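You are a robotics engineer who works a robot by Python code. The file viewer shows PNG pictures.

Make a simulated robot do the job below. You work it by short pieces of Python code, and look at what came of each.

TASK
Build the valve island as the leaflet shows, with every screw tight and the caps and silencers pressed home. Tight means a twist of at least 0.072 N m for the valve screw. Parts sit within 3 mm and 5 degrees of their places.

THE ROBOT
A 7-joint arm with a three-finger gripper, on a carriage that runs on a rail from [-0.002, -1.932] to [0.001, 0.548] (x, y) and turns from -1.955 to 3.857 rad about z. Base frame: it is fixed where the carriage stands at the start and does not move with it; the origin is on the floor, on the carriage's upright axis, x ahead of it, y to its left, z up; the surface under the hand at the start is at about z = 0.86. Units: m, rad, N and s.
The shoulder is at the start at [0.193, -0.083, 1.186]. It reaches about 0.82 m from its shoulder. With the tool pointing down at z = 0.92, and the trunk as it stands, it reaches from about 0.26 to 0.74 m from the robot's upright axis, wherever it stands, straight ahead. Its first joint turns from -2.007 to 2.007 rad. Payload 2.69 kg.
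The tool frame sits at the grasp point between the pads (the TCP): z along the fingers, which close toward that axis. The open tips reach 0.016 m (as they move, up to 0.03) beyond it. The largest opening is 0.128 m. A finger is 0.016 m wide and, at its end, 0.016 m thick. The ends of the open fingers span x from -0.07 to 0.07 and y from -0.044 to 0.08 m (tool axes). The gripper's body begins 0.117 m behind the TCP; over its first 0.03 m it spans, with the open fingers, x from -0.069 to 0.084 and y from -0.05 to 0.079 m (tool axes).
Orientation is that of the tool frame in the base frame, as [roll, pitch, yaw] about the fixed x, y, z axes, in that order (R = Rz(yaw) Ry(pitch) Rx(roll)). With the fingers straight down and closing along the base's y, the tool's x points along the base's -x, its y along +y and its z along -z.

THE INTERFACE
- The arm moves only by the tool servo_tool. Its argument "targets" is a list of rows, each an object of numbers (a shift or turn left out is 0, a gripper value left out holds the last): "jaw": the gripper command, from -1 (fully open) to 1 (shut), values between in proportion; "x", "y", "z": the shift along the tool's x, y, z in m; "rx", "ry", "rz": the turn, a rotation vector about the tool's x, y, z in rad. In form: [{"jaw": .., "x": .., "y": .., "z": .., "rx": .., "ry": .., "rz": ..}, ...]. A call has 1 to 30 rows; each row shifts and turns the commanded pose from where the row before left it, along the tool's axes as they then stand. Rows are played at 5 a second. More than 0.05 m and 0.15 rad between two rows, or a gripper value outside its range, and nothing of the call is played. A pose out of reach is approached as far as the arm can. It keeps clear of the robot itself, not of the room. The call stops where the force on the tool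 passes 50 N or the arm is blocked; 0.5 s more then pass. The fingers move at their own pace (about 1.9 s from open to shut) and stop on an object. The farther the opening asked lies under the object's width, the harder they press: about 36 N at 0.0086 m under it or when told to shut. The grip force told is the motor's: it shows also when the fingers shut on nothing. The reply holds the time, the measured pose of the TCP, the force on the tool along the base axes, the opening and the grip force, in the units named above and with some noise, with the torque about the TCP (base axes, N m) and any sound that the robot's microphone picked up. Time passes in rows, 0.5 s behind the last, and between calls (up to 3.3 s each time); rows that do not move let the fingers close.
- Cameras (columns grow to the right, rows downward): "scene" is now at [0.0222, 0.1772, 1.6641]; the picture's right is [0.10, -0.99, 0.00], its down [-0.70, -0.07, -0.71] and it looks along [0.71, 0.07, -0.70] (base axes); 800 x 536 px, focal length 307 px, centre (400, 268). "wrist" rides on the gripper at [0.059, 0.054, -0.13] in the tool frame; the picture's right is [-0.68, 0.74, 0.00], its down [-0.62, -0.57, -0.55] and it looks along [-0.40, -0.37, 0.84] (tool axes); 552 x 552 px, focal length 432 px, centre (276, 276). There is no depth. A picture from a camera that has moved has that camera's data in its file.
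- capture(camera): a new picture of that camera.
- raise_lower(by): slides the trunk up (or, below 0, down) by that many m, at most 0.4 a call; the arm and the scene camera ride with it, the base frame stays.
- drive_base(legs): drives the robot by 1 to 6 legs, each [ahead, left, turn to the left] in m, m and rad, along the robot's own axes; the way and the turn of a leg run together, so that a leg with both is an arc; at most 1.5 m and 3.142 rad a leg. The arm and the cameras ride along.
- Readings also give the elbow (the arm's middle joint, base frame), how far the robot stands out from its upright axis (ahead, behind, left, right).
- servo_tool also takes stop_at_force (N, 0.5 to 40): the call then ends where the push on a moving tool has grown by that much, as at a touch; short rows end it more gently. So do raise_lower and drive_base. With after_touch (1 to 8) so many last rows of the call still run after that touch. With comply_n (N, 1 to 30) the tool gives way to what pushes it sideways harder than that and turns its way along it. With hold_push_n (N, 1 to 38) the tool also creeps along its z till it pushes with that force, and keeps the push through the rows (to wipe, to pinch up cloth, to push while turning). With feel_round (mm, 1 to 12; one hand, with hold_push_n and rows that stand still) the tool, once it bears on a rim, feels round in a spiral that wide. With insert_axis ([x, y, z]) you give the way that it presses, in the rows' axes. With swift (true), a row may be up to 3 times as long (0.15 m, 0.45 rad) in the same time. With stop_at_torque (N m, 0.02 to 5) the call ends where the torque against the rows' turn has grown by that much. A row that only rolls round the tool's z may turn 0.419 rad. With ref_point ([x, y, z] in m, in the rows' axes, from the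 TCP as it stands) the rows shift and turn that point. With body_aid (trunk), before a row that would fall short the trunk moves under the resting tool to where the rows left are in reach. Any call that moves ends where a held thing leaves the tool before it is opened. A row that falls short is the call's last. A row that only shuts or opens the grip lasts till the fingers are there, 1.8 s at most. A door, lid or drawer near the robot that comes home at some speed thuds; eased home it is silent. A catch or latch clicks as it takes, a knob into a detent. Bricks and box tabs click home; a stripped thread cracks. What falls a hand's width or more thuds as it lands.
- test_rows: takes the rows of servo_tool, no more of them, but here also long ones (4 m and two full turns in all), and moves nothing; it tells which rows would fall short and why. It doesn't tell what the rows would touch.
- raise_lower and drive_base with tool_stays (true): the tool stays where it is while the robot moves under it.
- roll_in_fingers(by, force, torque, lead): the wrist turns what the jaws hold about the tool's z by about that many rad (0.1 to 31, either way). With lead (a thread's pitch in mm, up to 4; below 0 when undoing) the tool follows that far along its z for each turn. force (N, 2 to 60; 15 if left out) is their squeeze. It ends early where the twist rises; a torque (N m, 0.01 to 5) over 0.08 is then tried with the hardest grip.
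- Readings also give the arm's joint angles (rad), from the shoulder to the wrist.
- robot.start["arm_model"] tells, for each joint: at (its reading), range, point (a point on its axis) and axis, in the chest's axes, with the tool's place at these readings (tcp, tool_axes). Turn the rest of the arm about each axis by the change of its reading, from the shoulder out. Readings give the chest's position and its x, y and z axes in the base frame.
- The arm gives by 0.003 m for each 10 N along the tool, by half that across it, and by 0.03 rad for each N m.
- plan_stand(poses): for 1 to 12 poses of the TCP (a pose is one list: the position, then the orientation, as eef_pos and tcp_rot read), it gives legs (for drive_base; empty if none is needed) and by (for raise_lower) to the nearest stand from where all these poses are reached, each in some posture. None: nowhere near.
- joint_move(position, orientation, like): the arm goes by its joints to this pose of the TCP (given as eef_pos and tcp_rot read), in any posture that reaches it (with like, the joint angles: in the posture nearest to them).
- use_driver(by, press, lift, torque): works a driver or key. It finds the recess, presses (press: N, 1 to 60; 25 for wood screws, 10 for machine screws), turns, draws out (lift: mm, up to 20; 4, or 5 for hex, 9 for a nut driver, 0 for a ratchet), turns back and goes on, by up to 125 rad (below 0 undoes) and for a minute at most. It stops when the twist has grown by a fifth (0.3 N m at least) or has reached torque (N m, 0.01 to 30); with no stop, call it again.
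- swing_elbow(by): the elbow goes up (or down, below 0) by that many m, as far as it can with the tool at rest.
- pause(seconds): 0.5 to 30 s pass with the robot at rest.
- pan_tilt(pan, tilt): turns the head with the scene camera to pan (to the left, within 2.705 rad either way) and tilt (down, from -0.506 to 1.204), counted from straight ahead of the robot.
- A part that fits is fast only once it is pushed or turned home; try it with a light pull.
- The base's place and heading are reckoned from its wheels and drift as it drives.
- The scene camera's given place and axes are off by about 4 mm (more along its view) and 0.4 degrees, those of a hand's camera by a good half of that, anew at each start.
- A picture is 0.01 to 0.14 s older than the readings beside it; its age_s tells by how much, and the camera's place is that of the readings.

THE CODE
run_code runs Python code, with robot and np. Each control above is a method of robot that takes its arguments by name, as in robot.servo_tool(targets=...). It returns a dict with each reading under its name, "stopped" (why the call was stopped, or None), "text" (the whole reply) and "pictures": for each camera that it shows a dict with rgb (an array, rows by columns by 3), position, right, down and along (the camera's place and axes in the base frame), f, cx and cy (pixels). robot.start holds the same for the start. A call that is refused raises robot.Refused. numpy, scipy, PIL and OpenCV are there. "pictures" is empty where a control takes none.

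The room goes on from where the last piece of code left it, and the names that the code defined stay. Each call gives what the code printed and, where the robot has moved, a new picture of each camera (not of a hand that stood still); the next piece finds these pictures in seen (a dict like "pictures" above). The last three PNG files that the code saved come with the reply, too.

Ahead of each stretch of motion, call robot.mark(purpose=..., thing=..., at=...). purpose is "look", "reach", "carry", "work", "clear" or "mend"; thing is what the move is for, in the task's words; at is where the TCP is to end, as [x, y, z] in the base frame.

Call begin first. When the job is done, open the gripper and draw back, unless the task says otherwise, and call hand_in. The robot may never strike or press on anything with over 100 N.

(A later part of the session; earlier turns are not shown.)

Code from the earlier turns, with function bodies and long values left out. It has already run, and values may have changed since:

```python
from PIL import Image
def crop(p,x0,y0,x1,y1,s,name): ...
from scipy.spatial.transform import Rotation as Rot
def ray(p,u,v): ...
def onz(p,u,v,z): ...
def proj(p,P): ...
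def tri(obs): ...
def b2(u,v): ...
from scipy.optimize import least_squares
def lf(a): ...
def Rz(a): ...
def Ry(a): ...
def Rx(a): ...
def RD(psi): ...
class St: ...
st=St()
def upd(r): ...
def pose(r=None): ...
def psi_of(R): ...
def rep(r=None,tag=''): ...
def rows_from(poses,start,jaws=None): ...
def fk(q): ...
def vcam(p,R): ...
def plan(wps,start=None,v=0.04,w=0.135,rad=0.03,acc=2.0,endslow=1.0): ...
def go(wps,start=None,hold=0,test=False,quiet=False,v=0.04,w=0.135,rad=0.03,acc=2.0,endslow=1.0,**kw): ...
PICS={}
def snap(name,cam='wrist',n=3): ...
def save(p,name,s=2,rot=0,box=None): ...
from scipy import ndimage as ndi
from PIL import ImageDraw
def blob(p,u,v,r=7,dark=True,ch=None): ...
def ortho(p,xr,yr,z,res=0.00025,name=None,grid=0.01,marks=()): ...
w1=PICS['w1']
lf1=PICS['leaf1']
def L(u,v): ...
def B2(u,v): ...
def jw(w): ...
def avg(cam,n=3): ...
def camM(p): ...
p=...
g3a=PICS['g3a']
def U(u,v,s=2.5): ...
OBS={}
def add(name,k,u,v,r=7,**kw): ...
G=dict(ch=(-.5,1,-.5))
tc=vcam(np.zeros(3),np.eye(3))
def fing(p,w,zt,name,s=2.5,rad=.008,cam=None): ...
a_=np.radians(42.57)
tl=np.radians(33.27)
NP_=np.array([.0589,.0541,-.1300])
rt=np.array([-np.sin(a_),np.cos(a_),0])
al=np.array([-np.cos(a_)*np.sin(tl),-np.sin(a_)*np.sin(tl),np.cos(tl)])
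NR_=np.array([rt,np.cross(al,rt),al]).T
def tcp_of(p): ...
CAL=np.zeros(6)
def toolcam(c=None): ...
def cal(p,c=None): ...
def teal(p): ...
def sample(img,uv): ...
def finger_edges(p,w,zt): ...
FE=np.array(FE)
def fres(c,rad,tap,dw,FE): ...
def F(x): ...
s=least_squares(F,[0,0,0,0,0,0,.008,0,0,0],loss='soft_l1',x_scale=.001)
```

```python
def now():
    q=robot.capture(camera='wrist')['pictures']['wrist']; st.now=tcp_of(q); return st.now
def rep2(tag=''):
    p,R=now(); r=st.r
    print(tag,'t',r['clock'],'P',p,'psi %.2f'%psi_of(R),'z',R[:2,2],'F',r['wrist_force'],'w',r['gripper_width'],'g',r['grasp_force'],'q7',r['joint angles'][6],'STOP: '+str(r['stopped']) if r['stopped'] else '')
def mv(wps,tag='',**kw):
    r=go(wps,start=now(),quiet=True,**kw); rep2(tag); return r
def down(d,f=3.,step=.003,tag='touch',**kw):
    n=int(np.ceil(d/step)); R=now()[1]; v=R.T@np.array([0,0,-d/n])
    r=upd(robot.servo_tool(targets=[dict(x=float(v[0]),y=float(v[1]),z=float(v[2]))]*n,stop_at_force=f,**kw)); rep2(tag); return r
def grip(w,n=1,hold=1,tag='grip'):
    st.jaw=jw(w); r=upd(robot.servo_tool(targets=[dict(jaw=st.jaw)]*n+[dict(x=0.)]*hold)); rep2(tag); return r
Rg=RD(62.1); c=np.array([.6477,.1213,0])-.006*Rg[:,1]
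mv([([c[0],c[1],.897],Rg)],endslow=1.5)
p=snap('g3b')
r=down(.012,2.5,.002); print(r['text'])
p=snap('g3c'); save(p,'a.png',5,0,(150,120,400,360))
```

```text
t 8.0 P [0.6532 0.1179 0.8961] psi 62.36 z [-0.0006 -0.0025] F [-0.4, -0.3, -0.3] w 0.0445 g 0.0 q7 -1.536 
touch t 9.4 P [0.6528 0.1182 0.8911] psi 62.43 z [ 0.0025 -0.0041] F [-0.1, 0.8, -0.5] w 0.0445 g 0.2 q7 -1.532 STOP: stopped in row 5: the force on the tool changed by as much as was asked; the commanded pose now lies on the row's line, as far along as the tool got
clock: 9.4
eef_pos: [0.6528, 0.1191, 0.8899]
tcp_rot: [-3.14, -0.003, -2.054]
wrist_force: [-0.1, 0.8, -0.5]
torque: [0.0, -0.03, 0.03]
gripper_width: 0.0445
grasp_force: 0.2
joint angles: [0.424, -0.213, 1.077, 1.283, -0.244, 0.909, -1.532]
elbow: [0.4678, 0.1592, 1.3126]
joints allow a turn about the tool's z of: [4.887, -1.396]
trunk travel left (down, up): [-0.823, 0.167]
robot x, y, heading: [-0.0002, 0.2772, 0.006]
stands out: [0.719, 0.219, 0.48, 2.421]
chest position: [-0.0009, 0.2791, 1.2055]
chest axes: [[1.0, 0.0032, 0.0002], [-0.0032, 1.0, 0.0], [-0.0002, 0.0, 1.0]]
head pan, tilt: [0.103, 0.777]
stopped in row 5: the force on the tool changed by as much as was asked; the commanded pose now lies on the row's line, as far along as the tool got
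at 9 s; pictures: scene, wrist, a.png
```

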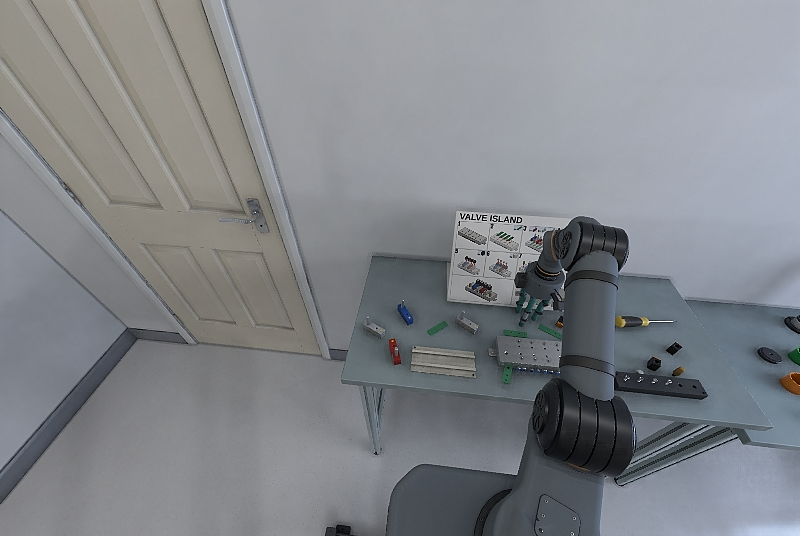

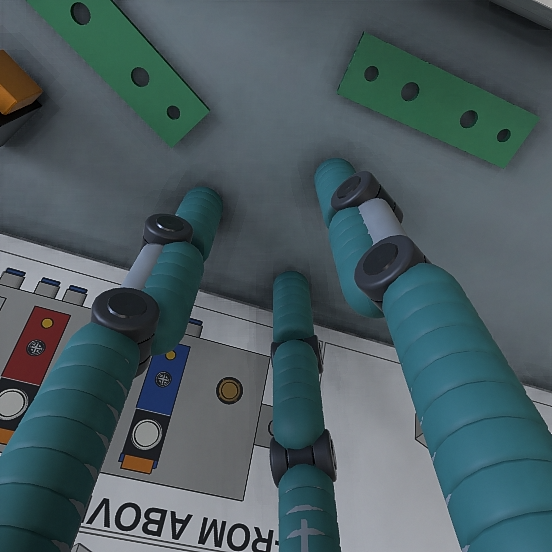

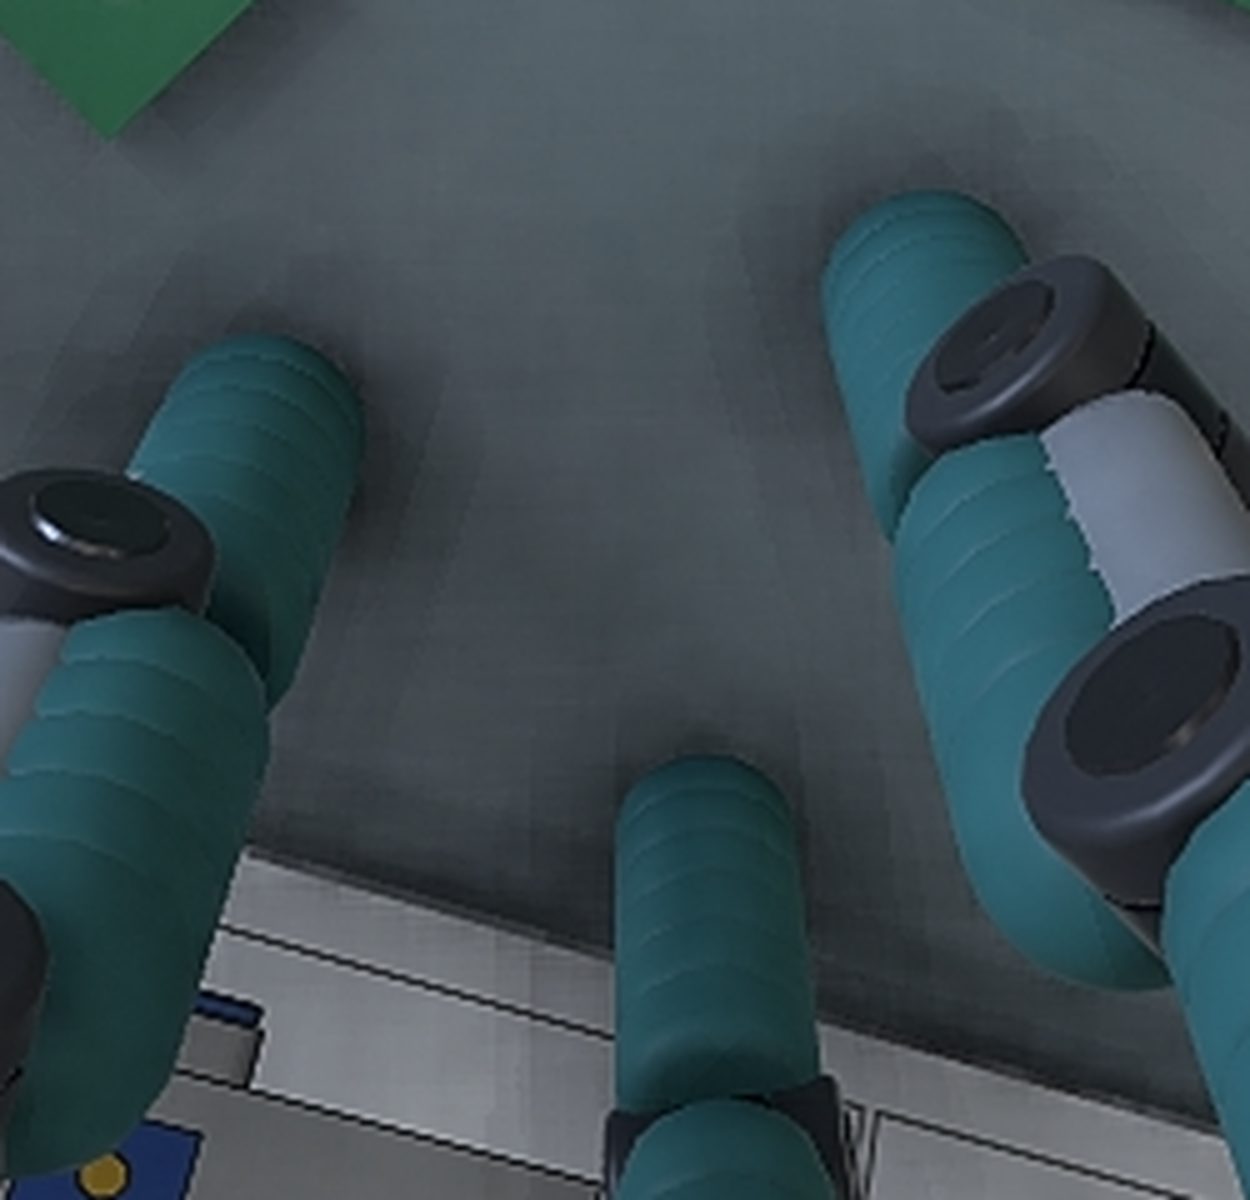

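```python
save(PICS['g3b'],'a.png',2.5)
p=PICS['g3c']
for u,v in[(80,13),(139,76),(173,112),(371,73),(410,91),(469,119),(503,135)]:
    b=blob(p,u,v,12,**G); print(np.array(b),onz(p,*b[:2],.861))
for l in st.log[-3:]: print({k:l[k] for k in l if k not in('text',)}); print(l['text'])
```

```text
[80.7384 13.6487 20.6562] [0.604  0.0346 0.861 ]
[140.3773  77.0449  18.7986] [0.616  0.0556 0.861 ]
[173.6324 112.4624  13.3934] [0.6235 0.0688 0.861 ]
[371.2431  73.3896  14.5421] [0.5883 0.129  0.861 ]
[409.8829  91.401   18.0529] [0.5888 0.1442 0.861 ]
[468.3605 118.9322  16.8893] [0.5899 0.1684 0.861 ]
[503.3825 135.3667  12.5393] [0.5905 0.1836 0.861 ]
{'stopped': None, 'clock': 6.6, 'eef_pos': [0.649, 0.1207, 0.9501], 'tcp_rot': [3.141, 0.006, -2.071], 'wrist_force': [0.6, 0.2, 0.3], 'mean force': [0.01, -0.01, -0.07], 'torque': [0.06, 0.0, 0.0], 'gripper_width': 0.0445, 'grasp_force': 0.0, 'joint angles': [0.433, -0.22, 0.927, 1.323, -0.272, 1.038, -1.564], 'elbow': [0.45, 0.1603, 1.3514], "joints allow a turn about the tool's z of": [4.887, -1.396], 'trunk travel left (down, up)': [-0.823, 0.167], 'robot x, y, heading': [-0.0002, 0.2772, 0.006], 'stands out': [0.715, 0.218, 0.48, 2.421], 'chest position': [-0.0008, 0.2791, 1.2056], 'chest axes': [[1.0, 0.0031, 0.0001], [-0.0031, 1.0, 0.0], [-0.0001, 0.0, 1.0]], 'head pan, tilt': [0.103, 0.777]}
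clock: 6.6
eef_pos: [0.649, 0.1207, 0.9501]
tcp_rot: [3.141, 0.006, -2.071]
wrist_force: [0.6, 0.2, 0.3]
mean force: [0.01, -0.01, -0.07]
torque: [0.06, 0.0, 0.0]
gripper_width: 0.0445
grasp_force: 0.0
joint angles: [0.433, -0.22, 0.927, 1.323, -0.272, 1.038, -1.564]
elbow: [0.45, 0.1603, 1.3514]
joints allow a turn about the tool's z of: [4.887, -1.396]
trunk travel left (down, up): [-0.823, 0.167]
robot x, y, heading: [-0.0002, 0.2772, 0.006]
stands out: [0.715, 0.218, 0.48, 2.421]
chest position: [-0.0008, 0.2791, 1.2056]
chest axes: [[1.0, 0.0031, 0.0001], [-0.0031, 1.0, 0.0], [-0.0001, 0.0, 1.0]]
head pan, tilt: [0.103, 0.777]
{'stopped': None, 'clock': 8.0, 'eef_pos': [0.6528, 0.1194, 0.8955], 'tcp_rot': [-3.14, -0.005, -2.054], 'wrist_force': [-0.4, -0.3, -0.3], 'torque': [-0.01, 0.01, 0.0], 'gripper_width': 0.0445, 'grasp_force': 0.0, 'joint angles': [0.424, -0.213, 1.065, 1.285, -0.248, 0.923, -1.536], 'elbow': [0.4676, 0.1625, 1.3127], "joints allow a turn about the tool's z of": [4.887, -1.396], 'trunk travel left (down, up)': [-0.823, 0.167], 'robot x, y, heading': [-0.0002, 0.2773, 0.006], 'stands out': [0.719, 0.219, 0.48, 2.421], 'chest position': [-0.0008, 0.279, 1.2056], 'chest axes': [[1.0, 0.0031, 0.0001], [-0.0031, 1.0, 0.0001], [-0.0001, -0.0001, 1.0]], 'head pan, tilt': [0.103, 0.777]}
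clock: 8.0
eef_pos: [0.6528, 0.1194, 0.8955]
tcp_rot: [-3.14, -0.005, -2.054]
wrist_force: [-0.4, -0.3, -0.3]
torque: [-0.01, 0.01, 0.0]
gripper_width: 0.0445
grasp_force: 0.0
joint angles: [0.424, -0.213, 1.065, 1.285, -0.248, 0.923, -1.536]
elbow: [0.4676, 0.1625, 1.3127]
joints allow a turn about the tool's z of: [4.887, -1.396]
trunk travel left (down, up): [-0.823, 0.167]
robot x, y, heading: [-0.0002, 0.2773, 0.006]
stands out: [0.719, 0.219, 0.48, 2.421]
chest position: [-0.0008, 0.279, 1.2056]
chest axes: [[1.0, 0.0031, 0.0001], [-0.0031, 1.0, 0.0001], [-0.0001, -0.0001, 1.0]]
head pan, tilt: [0.103, 0.777]
{'stopped': "stopped in row 5: the force on the tool changed by as much as was asked; the commanded pose now lies on the row's line, as far along as the tool got", 'clock': 9.4, 'eef_pos': [0.6528, 0.1191, 0.8899], 'tcp_rot': [-3.14, -0.003, -2.054], 'wrist_force': [-0.1, 0.8, -0.5], 'torque': [0.0, -0.03, 0.03], 'gripper_width': 0.0445, 'grasp_force': 0.2, 'joint angles': [0.424, -0.213, 1.077, 1.283, -0.244, 0.909, -1.532], 'elbow': [0.4678, 0.1592, 1.3126], "joints allow a turn about the tool's z of": [4.887, -1.396], 'trunk travel left (down, up)': [-0.823, 0.167], 'robot x, y, heading': [-0.0002, 0.2772, 0.006], 'stands out': [0.719, 0.219, 0.48, 2.421], 'chest position': [-0.0009, 0.2791, 1.2055], 'chest axes': [[1.0, 0.0032, 0.0002], [-0.0032, 1.0, 0.0], [-0.0002, 0.0, 1.0]], 'head pan, tilt': [0.103, 0.777], 'stopped in row 5': "the force on the tool changed by as much as was asked; the commanded pose now lies on the row's line, as far along as the tool got"}
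clock: 9.4
eef_pos: [0.6528, 0.1191, 0.8899]
tcp_rot: [-3.14, -0.003, -2.054]
wrist_force: [-0.1, 0.8, -0.5]
torque: [0.0, -0.03, 0.03]
gripper_width: 0.0445
grasp_force: 0.2
joint angles: [0.424, -0.213, 1.077, 1.283, -0.244, 0.909, -1.532]
elbow: [0.4678, 0.1592, 1.3126]
joints allow a turn about the tool's z of: [4.887, -1.396]
trunk travel left (down, up): [-0.823, 0.167]
robot x, y, heading: [-0.0002, 0.2772, 0.006]
stands out: [0.719, 0.219, 0.48, 2.421]
chest position: [-0.0009, 0.2791, 1.2055]
chest axes: [[1.0, 0.0032, 0.0002], [-0.0032, 1.0, 0.0], [-0.0002, 0.0, 1.0]]
head pan, tilt: [0.103, 0.777]
stopped in row 5: the force on the tool changed by as much as was asked; the commanded pose now lies on the row's line, as far along as the tool got
at 9 s; pictures: a.png
```

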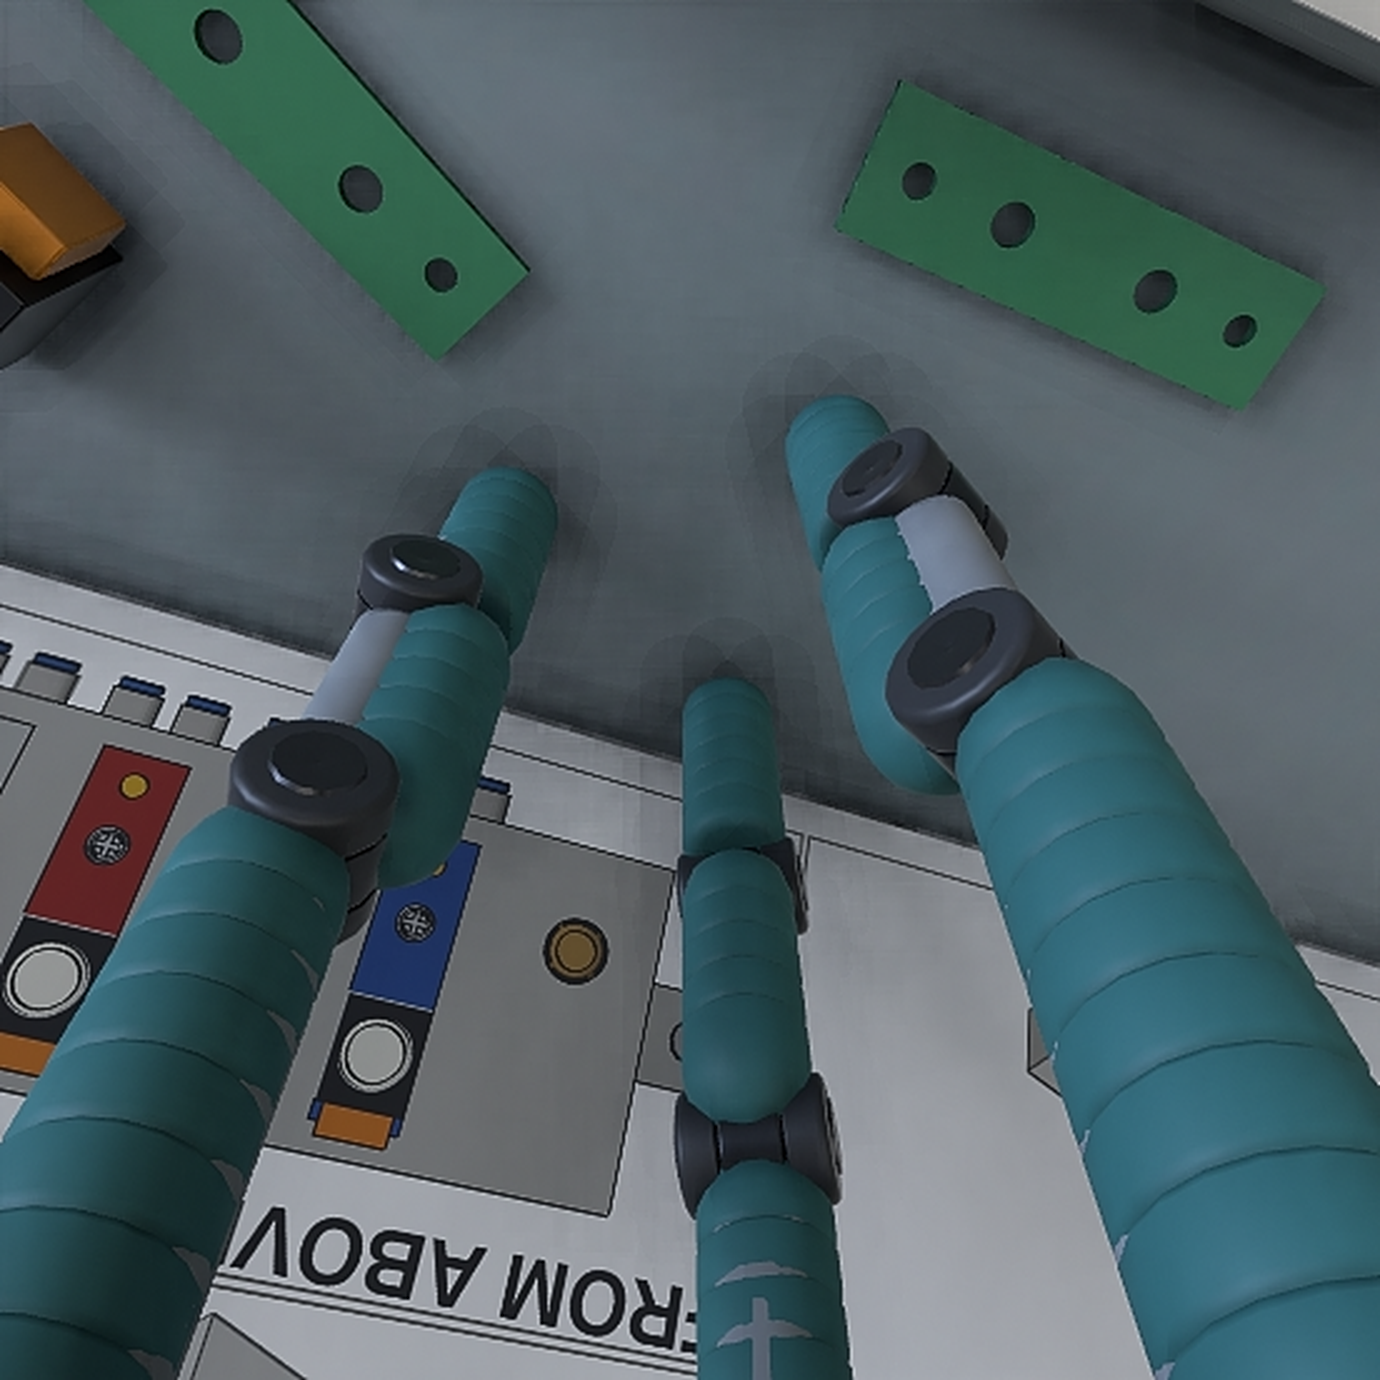

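```python
for k,pts in dict(g3b=[U(919,181),U(1013,224),U(1155,290),U(1240,330)],g3c=[(371,73),(410,91),(469,119),(503,135)]).items():
    for i,uv in enumerate(pts): add('g2_%d'%i,k,*uv,13,**G)
Y=dict(ch=(.6,.4,-1),dark=False)
# leaflet features (brass dots)
for n,d in dict(lsil=dict(w1=(U(1174,515),8),leaf1=(L(787,968),9),g3a=(U(590,769),14),g3b=(U(576,951),17),g3c=((229,390),17)),
                lred=dict(w1=(U(1013,606),3),leaf1=(L(984,988),4),g3a=(U(243,639),7),g3b=(U(133,786),8),g3c=((47,323),8)),
                lgrey=dict(w1=(U(968,637),3),leaf1=(L(1048,989),4),g3a=(U(119,605),8))).items():
    for k,(uv,r_) in d.items():
        add(n,k,*uv,r_,**(dict(ch=(0,1,0),dark=False) if n=='lred' else Y))
    print(n,tri([(PICS[k],*uv) for k,uv in OBS[n].items()]))
def BA(names=None,verbose=True,prior=(.0015,.0028)):
    names=names or [n for n in OBS if len(OBS[n])>1]
    X0=np.array([tri([(cal(PICS[k]),*uv) for k,uv in OBS[n].items()])[0] for n in names]); keys=sorted({k for n in names for k in OBS[n]})
    TC={k:tcp_of(PICS[k]) for k in keys}
    def F(x):
        kc=toolcam(x[:6]); X=x[6:].reshape(-1,3); out=[]
        for i,n in enumerate(names):
            for k,uv in OBS[n].items():
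                t,R=TC[k]; out.append((proj(kc,R.T@(X[i]-t))-uv)/.3)
        return np.concatenate(out+[x[:3]/prior[0],x[3:6]/prior[1]])
    s=least_squares(F,np.concatenate([CAL,X0.ravel()]),loss='soft_l1',x_scale=.001)
    sd=np.sqrt(np.diag(np.linalg.inv(s.jac.T@s.jac)))
    if verbose: print('cal',s.x[:6]*1000,'sd',sd[:6]*1000,'rms px',np.sqrt(np.mean(s.fun[:-6]**2))*.3)
    res={};j=0
    for n in names:
        for k in OBS[n]: res.setdefault(k,[]).append(s.fun[j:j+2]*.3); j+=2
    if verbose: print({k:(np.round(np.mean(v,0),2).tolist(),round(float(np.sqrt(np.mean(np.square(v)))),2)) for k,v in res.items()})
    return s.x[:6],dict(zip(names,s.x[6:].reshape(-1,3)))
c,X=BA()
for n in X: print(n,X[n])
save(g3a,'a.png',8,0,(0,30,120,150)); save(lf1,'b.png',12,0,(70,40,140,115)); save(w1,'c.png',12,0,(310,180,380,245))
```

```text
lsil (array([0.7112, 0.1189, 0.8997]), [0.00105, 0.00106, 0.00011, 0.00052, 0.00033])
lred (array([0.7059, 0.0448, 0.8939]), [0.00076, 0.00109, 0.00022, 9e-05, 0.0002])
lgrey (array([0.7071, 0.0203, 0.892 ]), [0.00086, 0.00111, 0.00025])
cal [ 0.444  -0.4405  5.2139 -1.2621 -1.0097 10.4871] sd [0.714  0.8072 0.8136 1.6023 1.4936 2.8963] rms px 0.470618135654253
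{'w1': ([-0.04, -0.07], 0.22), 'leaf1': ([0.07, 0.01], 0.09), 'g3a': ([-0.06, 0.03], 0.11), 'g3b': ([1.0, -0.55], 0.98), 'g3c': ([-0.74, 0.18], 0.72)}
g2_0 [0.5889 0.1281 0.8572]
g2_1 [0.5897 0.1431 0.857 ]
g2_2 [0.5909 0.167  0.857 ]
g2_3 [0.5917 0.182  0.8572]
g3_0 [0.6353 0.0966 0.8576]
g3_1 [0.6425 0.1097 0.8575]
g3_2 [0.6538 0.1308 0.8575]
g3_3 [0.6609 0.1439 0.8578]
lsil [0.7116 0.117  0.8945]
lred [0.7061 0.0429 0.888 ]
lgrey [0.7091 0.0174 0.8833]
at 9 s; pictures: a.png, b.png, c.png
```

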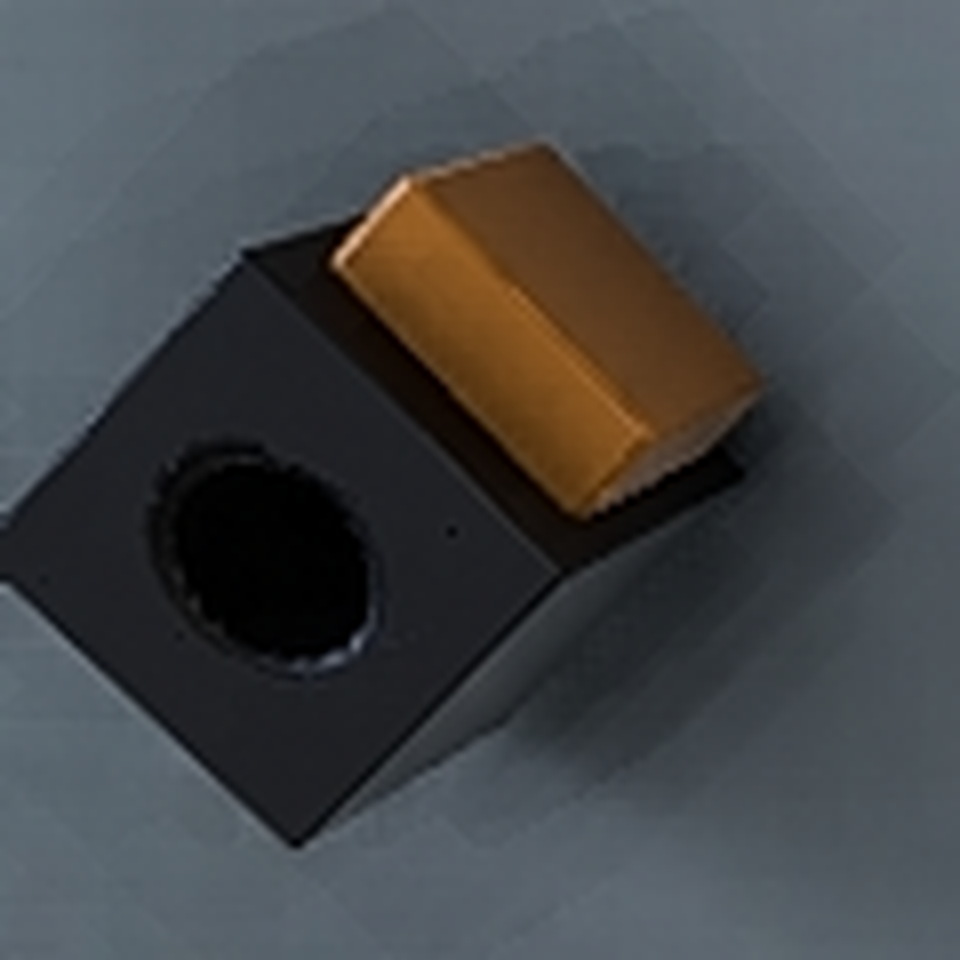

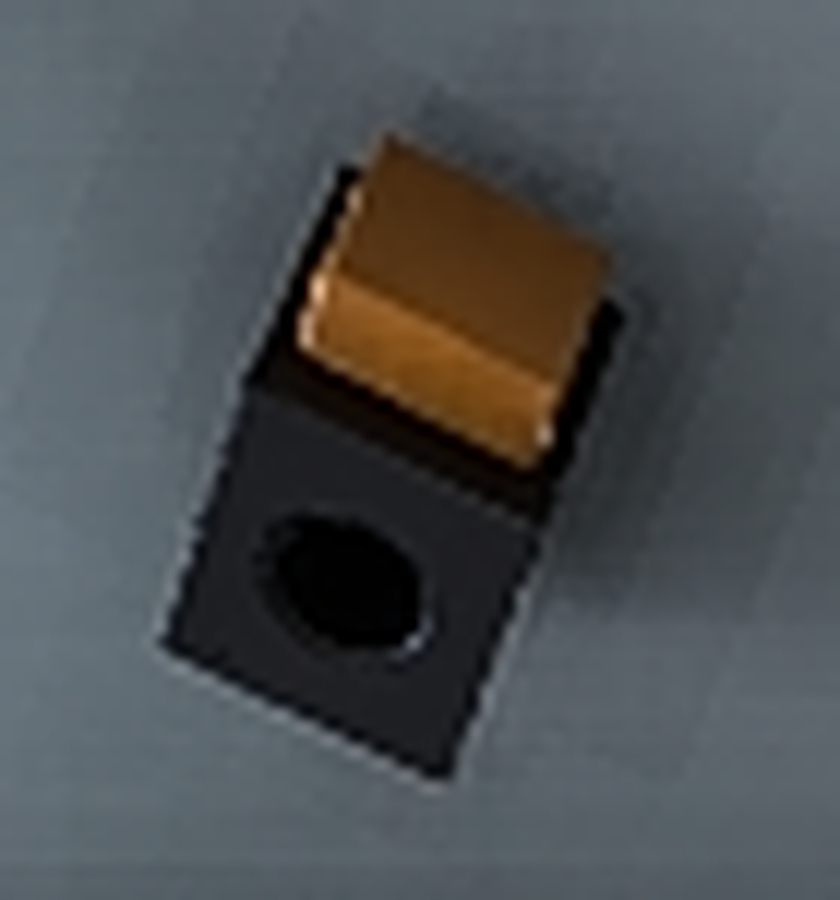

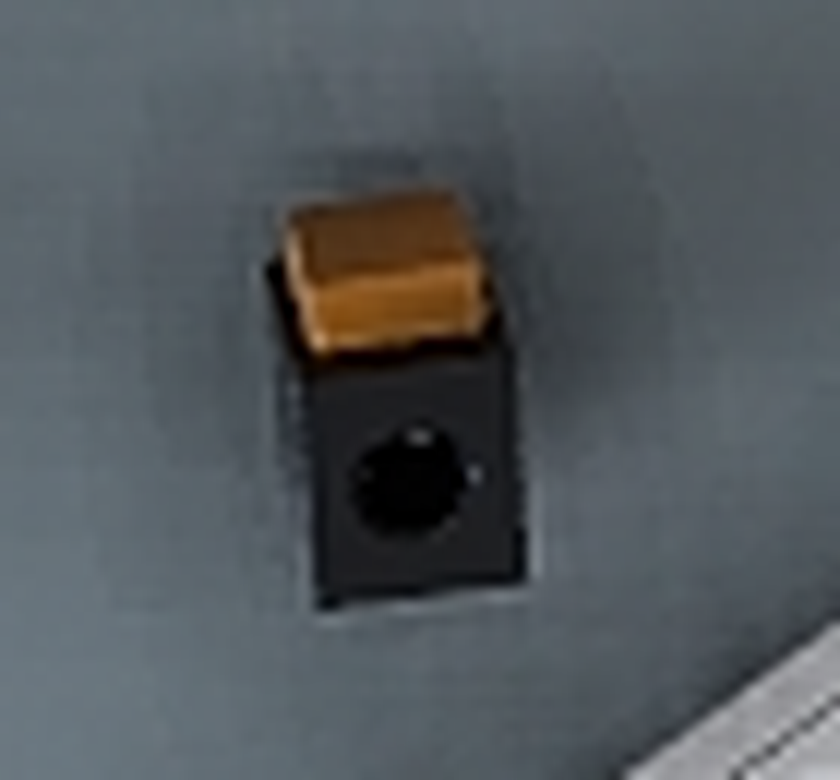

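```python
A=lambda u,v:(g3a,u/8,30+v/8); B=lambda u,v:(lf1,70+u/12,40+v/12); C=lambda u,v:(w1,310+u/12,180+v/12)
for n,o in dict(t1=[A(243,252),B(247,383),C(308,378)],t2=[A(560,578),B(548,528),C(510,355)],t3=[A(297,850),B(450,783),C(528,585)],t4=[B(158,645),C(317,610)],
   c1=[A(408,177),B(325,277),C(300,285)],c2=[A(648,433),B(560,390),C(480,262)],cb1=[A(540,142),B(388,132),C(285,210)],cb2=[A(765,385),B(613,255),C(458,190)],b2=[A(748,475),B(625,315)]).items(): print(n,tri(o))
p=g3a
for n,uv in dict(a=U(826,73),b=U(780,187),c=U(1104,327),d=U(1159,226)).items(): print(onz(p,uv[0]+.5,uv[1]+.5,.861))
p=PICS['g3c']
for uv in [(175,149),(211,112)]: print(onz(p,*uv,.861))
print(onz(g3a,1065/2.5,0,.887),onz(g3a,552,152/2.5,.887))
```

```text
t1 (array([0.6255, 0.0092, 0.8896]), [0.00063, 0.00137, 0.001])
t2 (array([0.6381, 0.0237, 0.8852]), [0.00034, 0.00079, 0.00066])
t3 (array([0.6574, 0.011 , 0.8858]), [0.00017, 0.00098, 0.00084])
t4 (array([ 0.6441, -0.0041,  0.8897]), [0.00089, 0.00089])
c1 (array([0.6217, 0.0134, 0.882 ]), [0.00043, 0.00067, 0.00039])
c2 (array([0.63  , 0.0266, 0.8825]), [0.00038, 0.00104, 0.00088])
cb1 (array([0.6219, 0.0134, 0.8641]), [0.00042, 0.00089, 0.00071])
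cb2 (array([0.6304, 0.0267, 0.8651]), [0.00032, 0.00125, 0.00102])
b2 (array([0.6383, 0.0231, 0.8567]), [0.00054, 0.00054])
[0.5782 0.1213 0.861 ]
[0.598  0.1204 0.861 ]
[0.6011 0.1909 0.861 ]
[0.5812 0.191  0.861 ]
[0.6362 0.0721 0.861 ]
[0.6189 0.0813 0.861 ]
[0.5571 0.1484 0.887 ] [0.559  0.2071 0.887 ]
at 9 s; pictures: none, as the robot has not moved
```

```python
GH=np.array([-.027,-.012,.012,.027])
def gasket_fit(p,c,ang,z=.8612,which=range(4),fitz=False,verbose=True):
    """detect holes near the prediction; fit centre/angle"""
    a=np.array([np.cos(np.radians(ang)),np.sin(np.radians(ang)),0]); obs=[]
    for i in which:
        P=np.array([c[0],c[1],z])+GH[i]*a; uv=proj(p,P); dist=(P-p['position'])@p['along']
        rr=int(432*(.0048 if i in(0,3) else .0056)/dist)
        if min(uv)<rr*.6 or max(uv)>552-rr*.6: continue
        b=blob(p,uv[0]-.5,uv[1]-.5,rr,**G)
        if b is None: continue
        dia=b[2]*dist/432
        if not (.0038<dia<.0075): 
            if verbose: print('skip',i,dia)
            continue
        obs.append((i,b[:2],dia))
    def F(x):
        a=np.array([np.cos(x[2]),np.sin(x[2]),0]); return np.concatenate([proj(p,np.array([x[0],x[1],x[3] if fitz else z])+GH[i]*a)-uv for i,uv,_ in obs])
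    s=least_squares(F,[c[0],c[1],np.radians(ang),z][:4 if fitz else 3],x_scale=.001)
    if verbose: print('gasket',s.x[:2],'ang %.2f'%np.degrees(s.x[2]),s.x[3:],'holes',[(i,round(d*1000,1)) for i,_,d in obs],'res',np.round(s.fun,1))
    return s.x[:2],np.degrees(s.x[2])
def gtarget(c,psi,shift=0.,off=.006):
    R=RD(psi); return np.array([c[0],c[1],0])-off*R[:,1]+shift*R[:,0]
robot.mark(purpose='mend',thing='gasket',at=[.611,.034,.891])
t=gtarget((.610,.0451),60.3,.009); p_,_=now()
mv([([p_[0],p_[1],.93],RD(62)),([t[0],t[1],.93],RD(60.3)),([t[0],t[1],.918],RD(60.3))],rad=.02)
p=snap('g3d'); c3,a3=gasket_fit(p,(.610,.0451),60.3); save(p,'a.png',2.5)
```

```text
t 11.1 P [0.6113 0.0339 0.9175] psi 60.03 z [-0.002   0.0012] F [0.3, 0.0, -0.5] w 0.0445 g 0.1 q7 -1.667 
gasket [0.6089 0.0453] ang 60.59 [] holes [(0, np.float64(4.7)), (1, np.float64(5.9)), (2, np.float64(7.1)), (3, np.float64(5.4))] res [ 0.2 -0.3  0.5 -0.4 -3.6  0.5  3.   0.4]
at 11 s; pictures: scene, wrist, a.png
```

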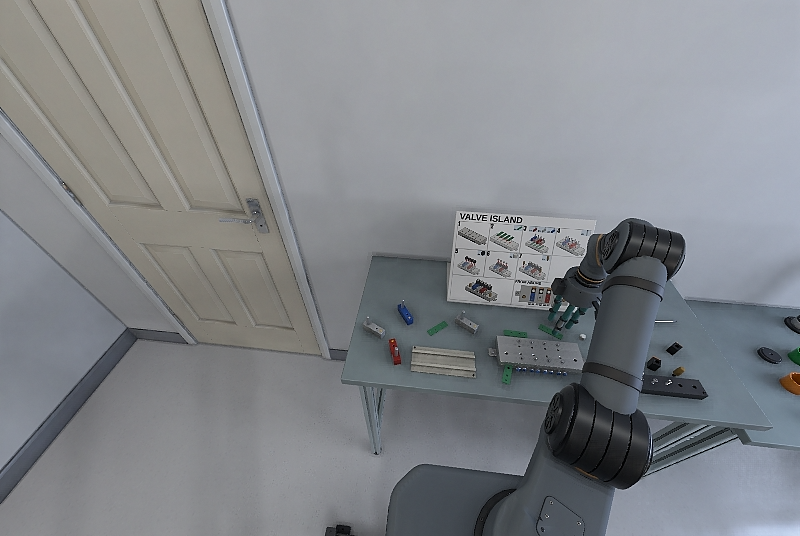

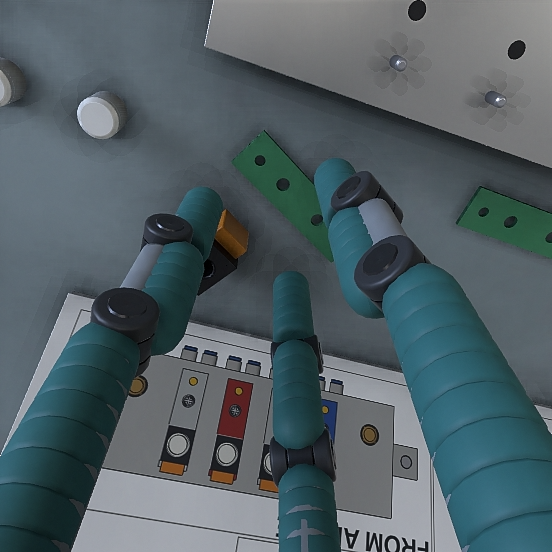

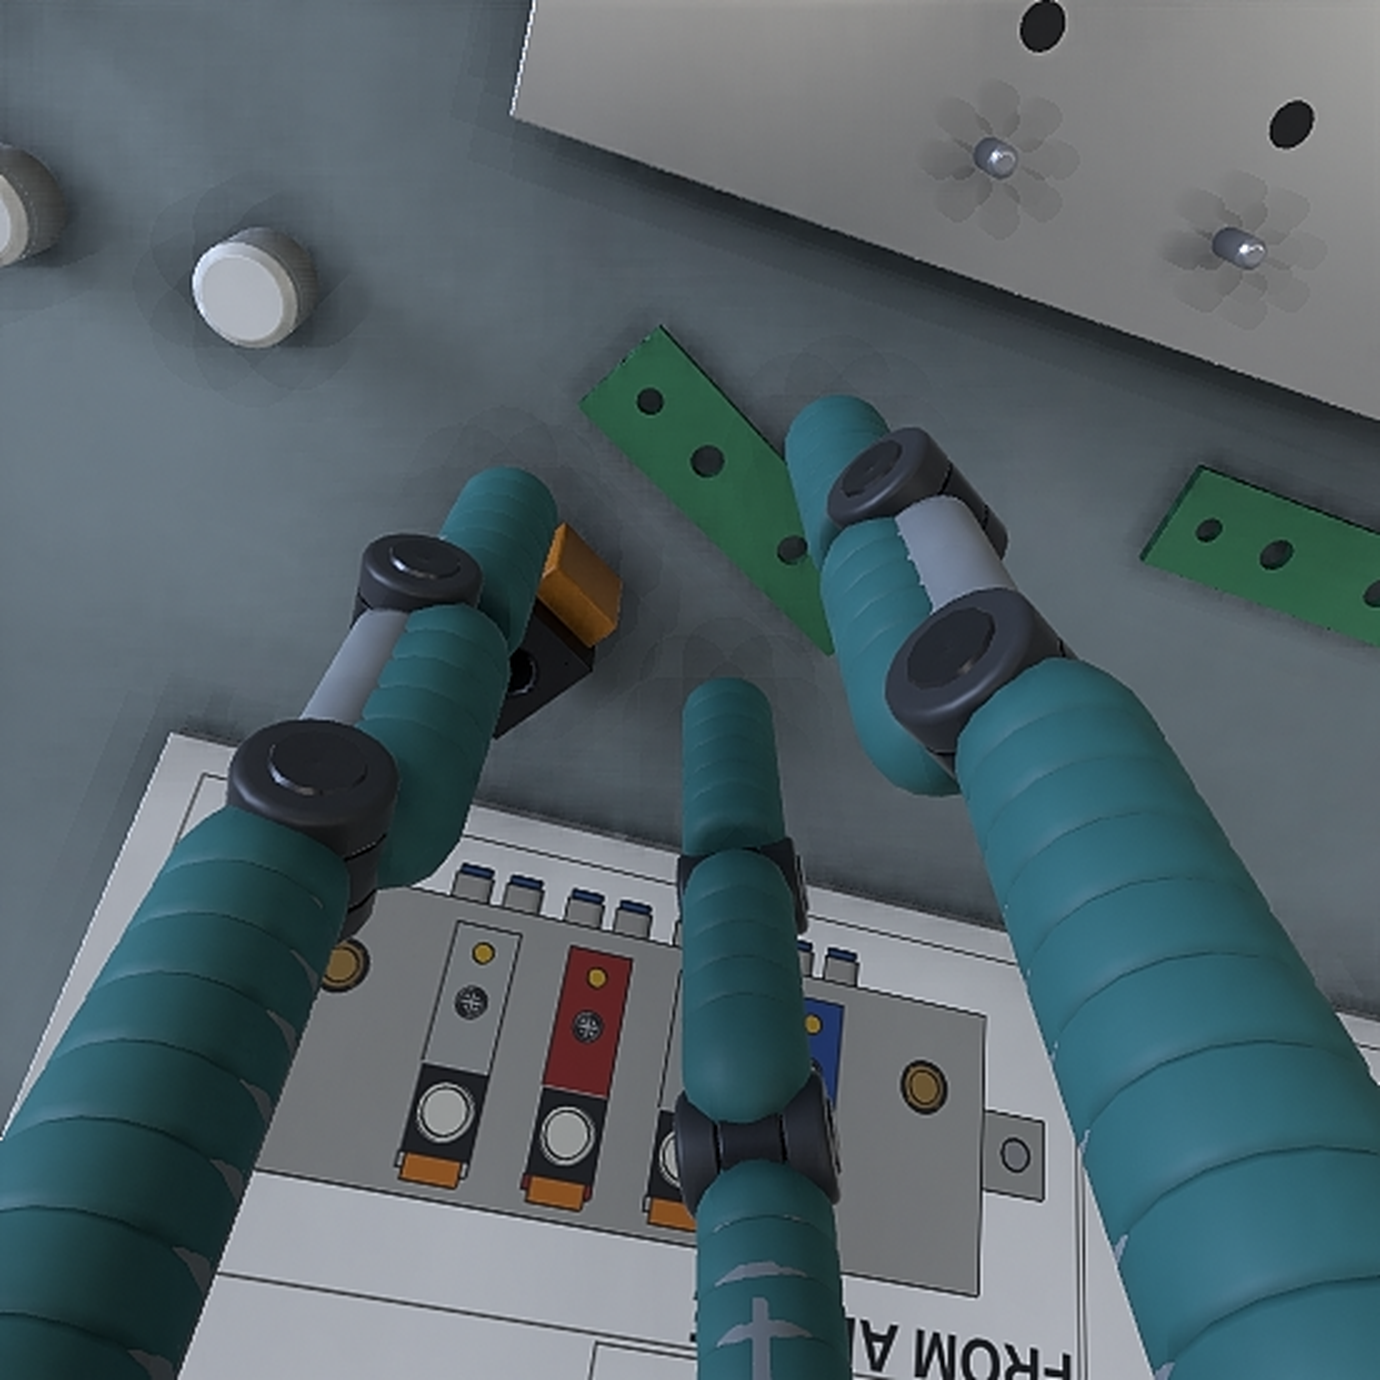

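```python
c3,a3=gasket_fit(p,(.609,.045),60.3,which=(0,1))
robot.mark(purpose='reach',thing='gasket',at=[.610,.034,.891])
t=gtarget(c3,60.3,.009)
mv([([t[0],t[1],.895],RD(60.3))],endslow=1.5)
p=snap('g3e'); cc,aa=gasket_fit(p,c3,60.3,which=(0,1,2))
if np.linalg.norm(cc-c3)<.002:
    r=down(.008,3.,.002)
    r=grip(.027,hold=2); print(r.get('mean force'))
p=snap('g3f'); save(p,'a.png',5,0,(150,120,400,360))
```

```text
gasket [0.6092 0.0452] ang 60.18 [] holes [(0, np.float64(4.7)), (1, np.float64(5.9))] res [-0. -0.  0.  0.]
 t 12.0 P [0.6099 0.0329 0.8957] psi 60.15 z [-0.0021  0.001 ] F [0.2, 0.8, 0.2] w 0.0445 g 0.1 q7 -1.653 
gasket [0.6099 0.0457] ang 61.04 [] holes [(0, np.float64(4.5)), (1, np.float64(5.7)), (2, np.float64(5.6))] res [-0.   0.3  0.3 -0.1 -0.3 -0.2]
touch t 13.5 P [0.6101 0.0333 0.8906] psi 60.20 z [-0.0015  0.0009] F [-0.2, -0.1, 0.1] w 0.0445 g 0.0 q7 -1.648 STOP: stopped in row 4: the force on the tool changed by as much as was asked; the commanded pose now lies on the row's line, as far along as the tool got
grip t 14.6 P [0.6101 0.0332 0.8906] psi 60.20 z [-0.0015  0.0008] F [-0.3, -0.5, -0.9] w 0.0317 g 16.5 q7 -1.648 
[-0.18, -0.04, 0.18]
at 15 s; pictures: scene, wrist, a.png
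```

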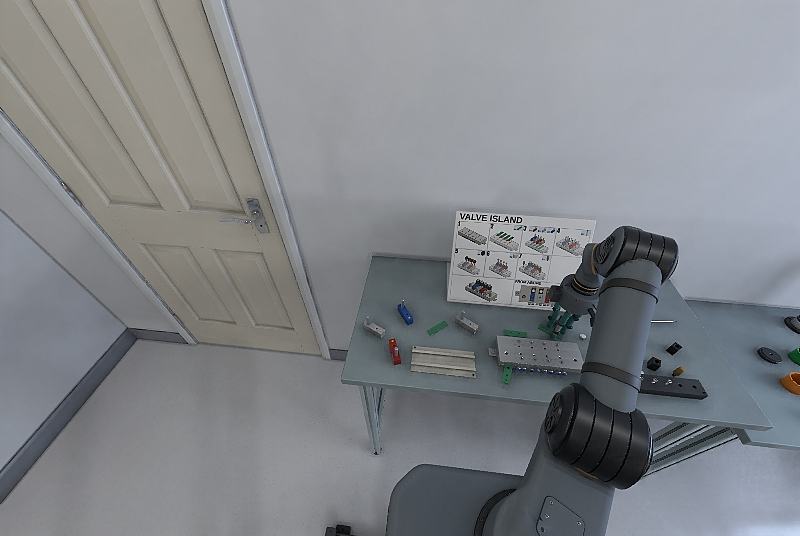

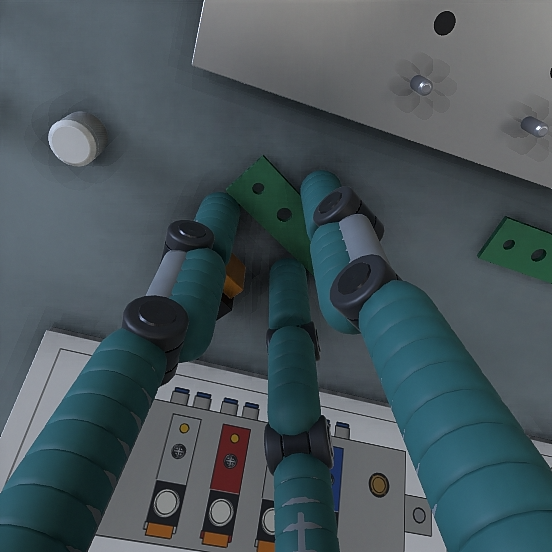

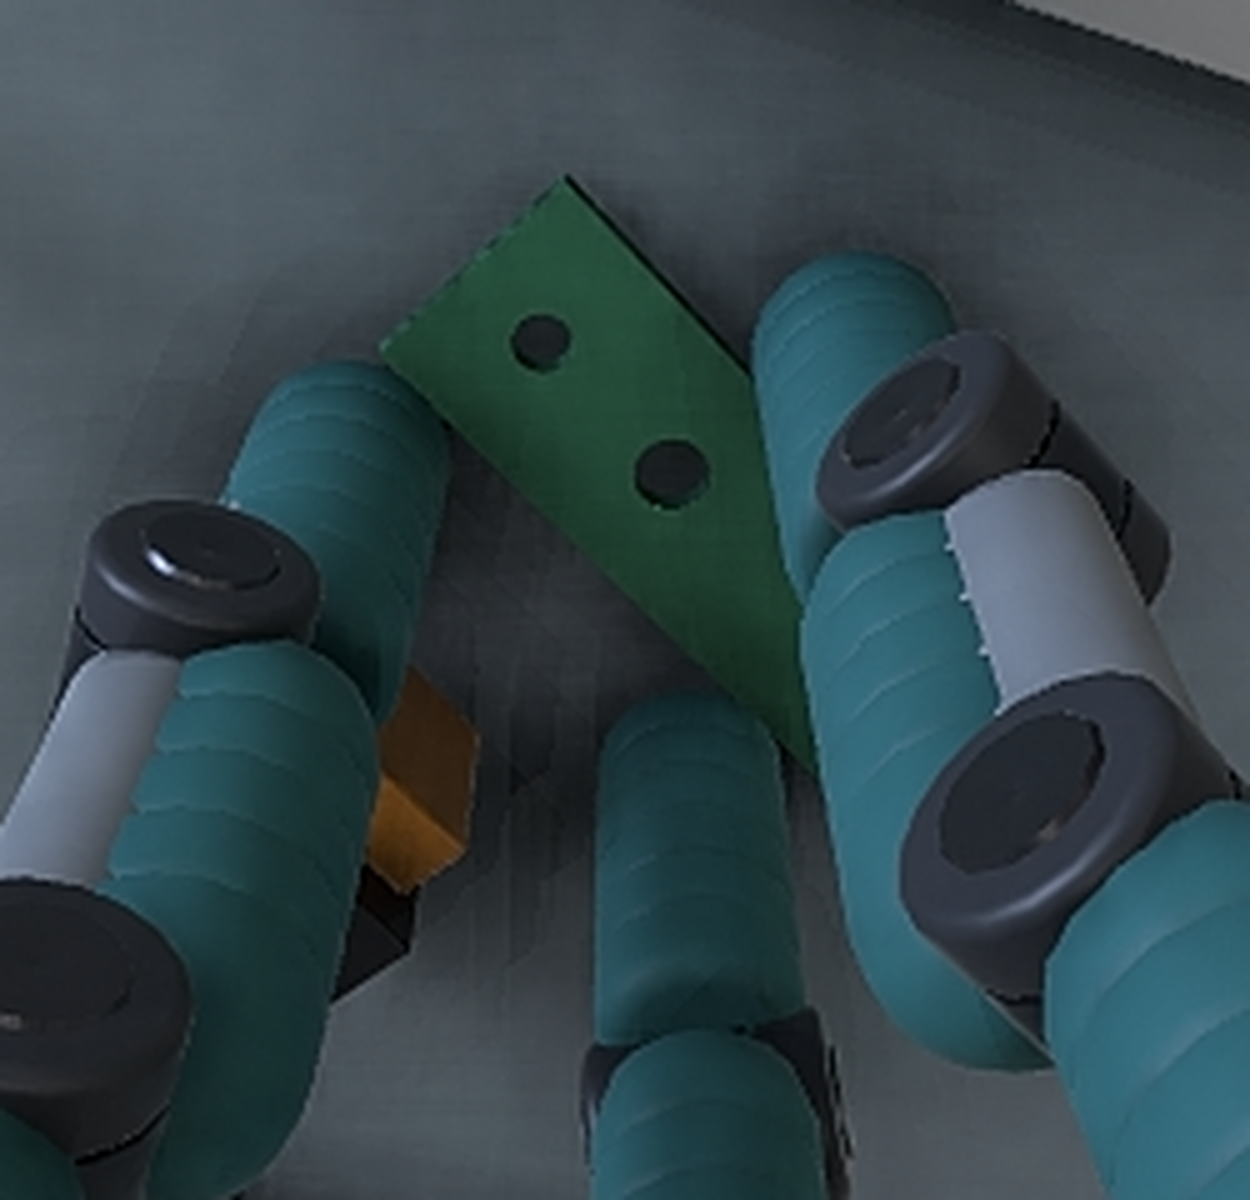

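```python
robot.mark(purpose='carry',thing='gasket',at=[.5075,.049,.92])
p_,R_=now()
mv([([p_[0],p_[1],.955],RD(60.2)),([.5075,.049,.965],RD(0)),([.5075,.049,.955],RD(0))],rad=.025,hold=1)
p=snap('h1'); save(p,'a.png',2.5)
```

```text
t 17.7 P [0.5071 0.0488 0.9528] psi 0.35 z [ 0.0028 -0.0005] F [0.3, -0.6, 0.3] w 0.0317 g 16.5 q7 -0.637
at 18 s; pictures: scene, wrist, a.png
```

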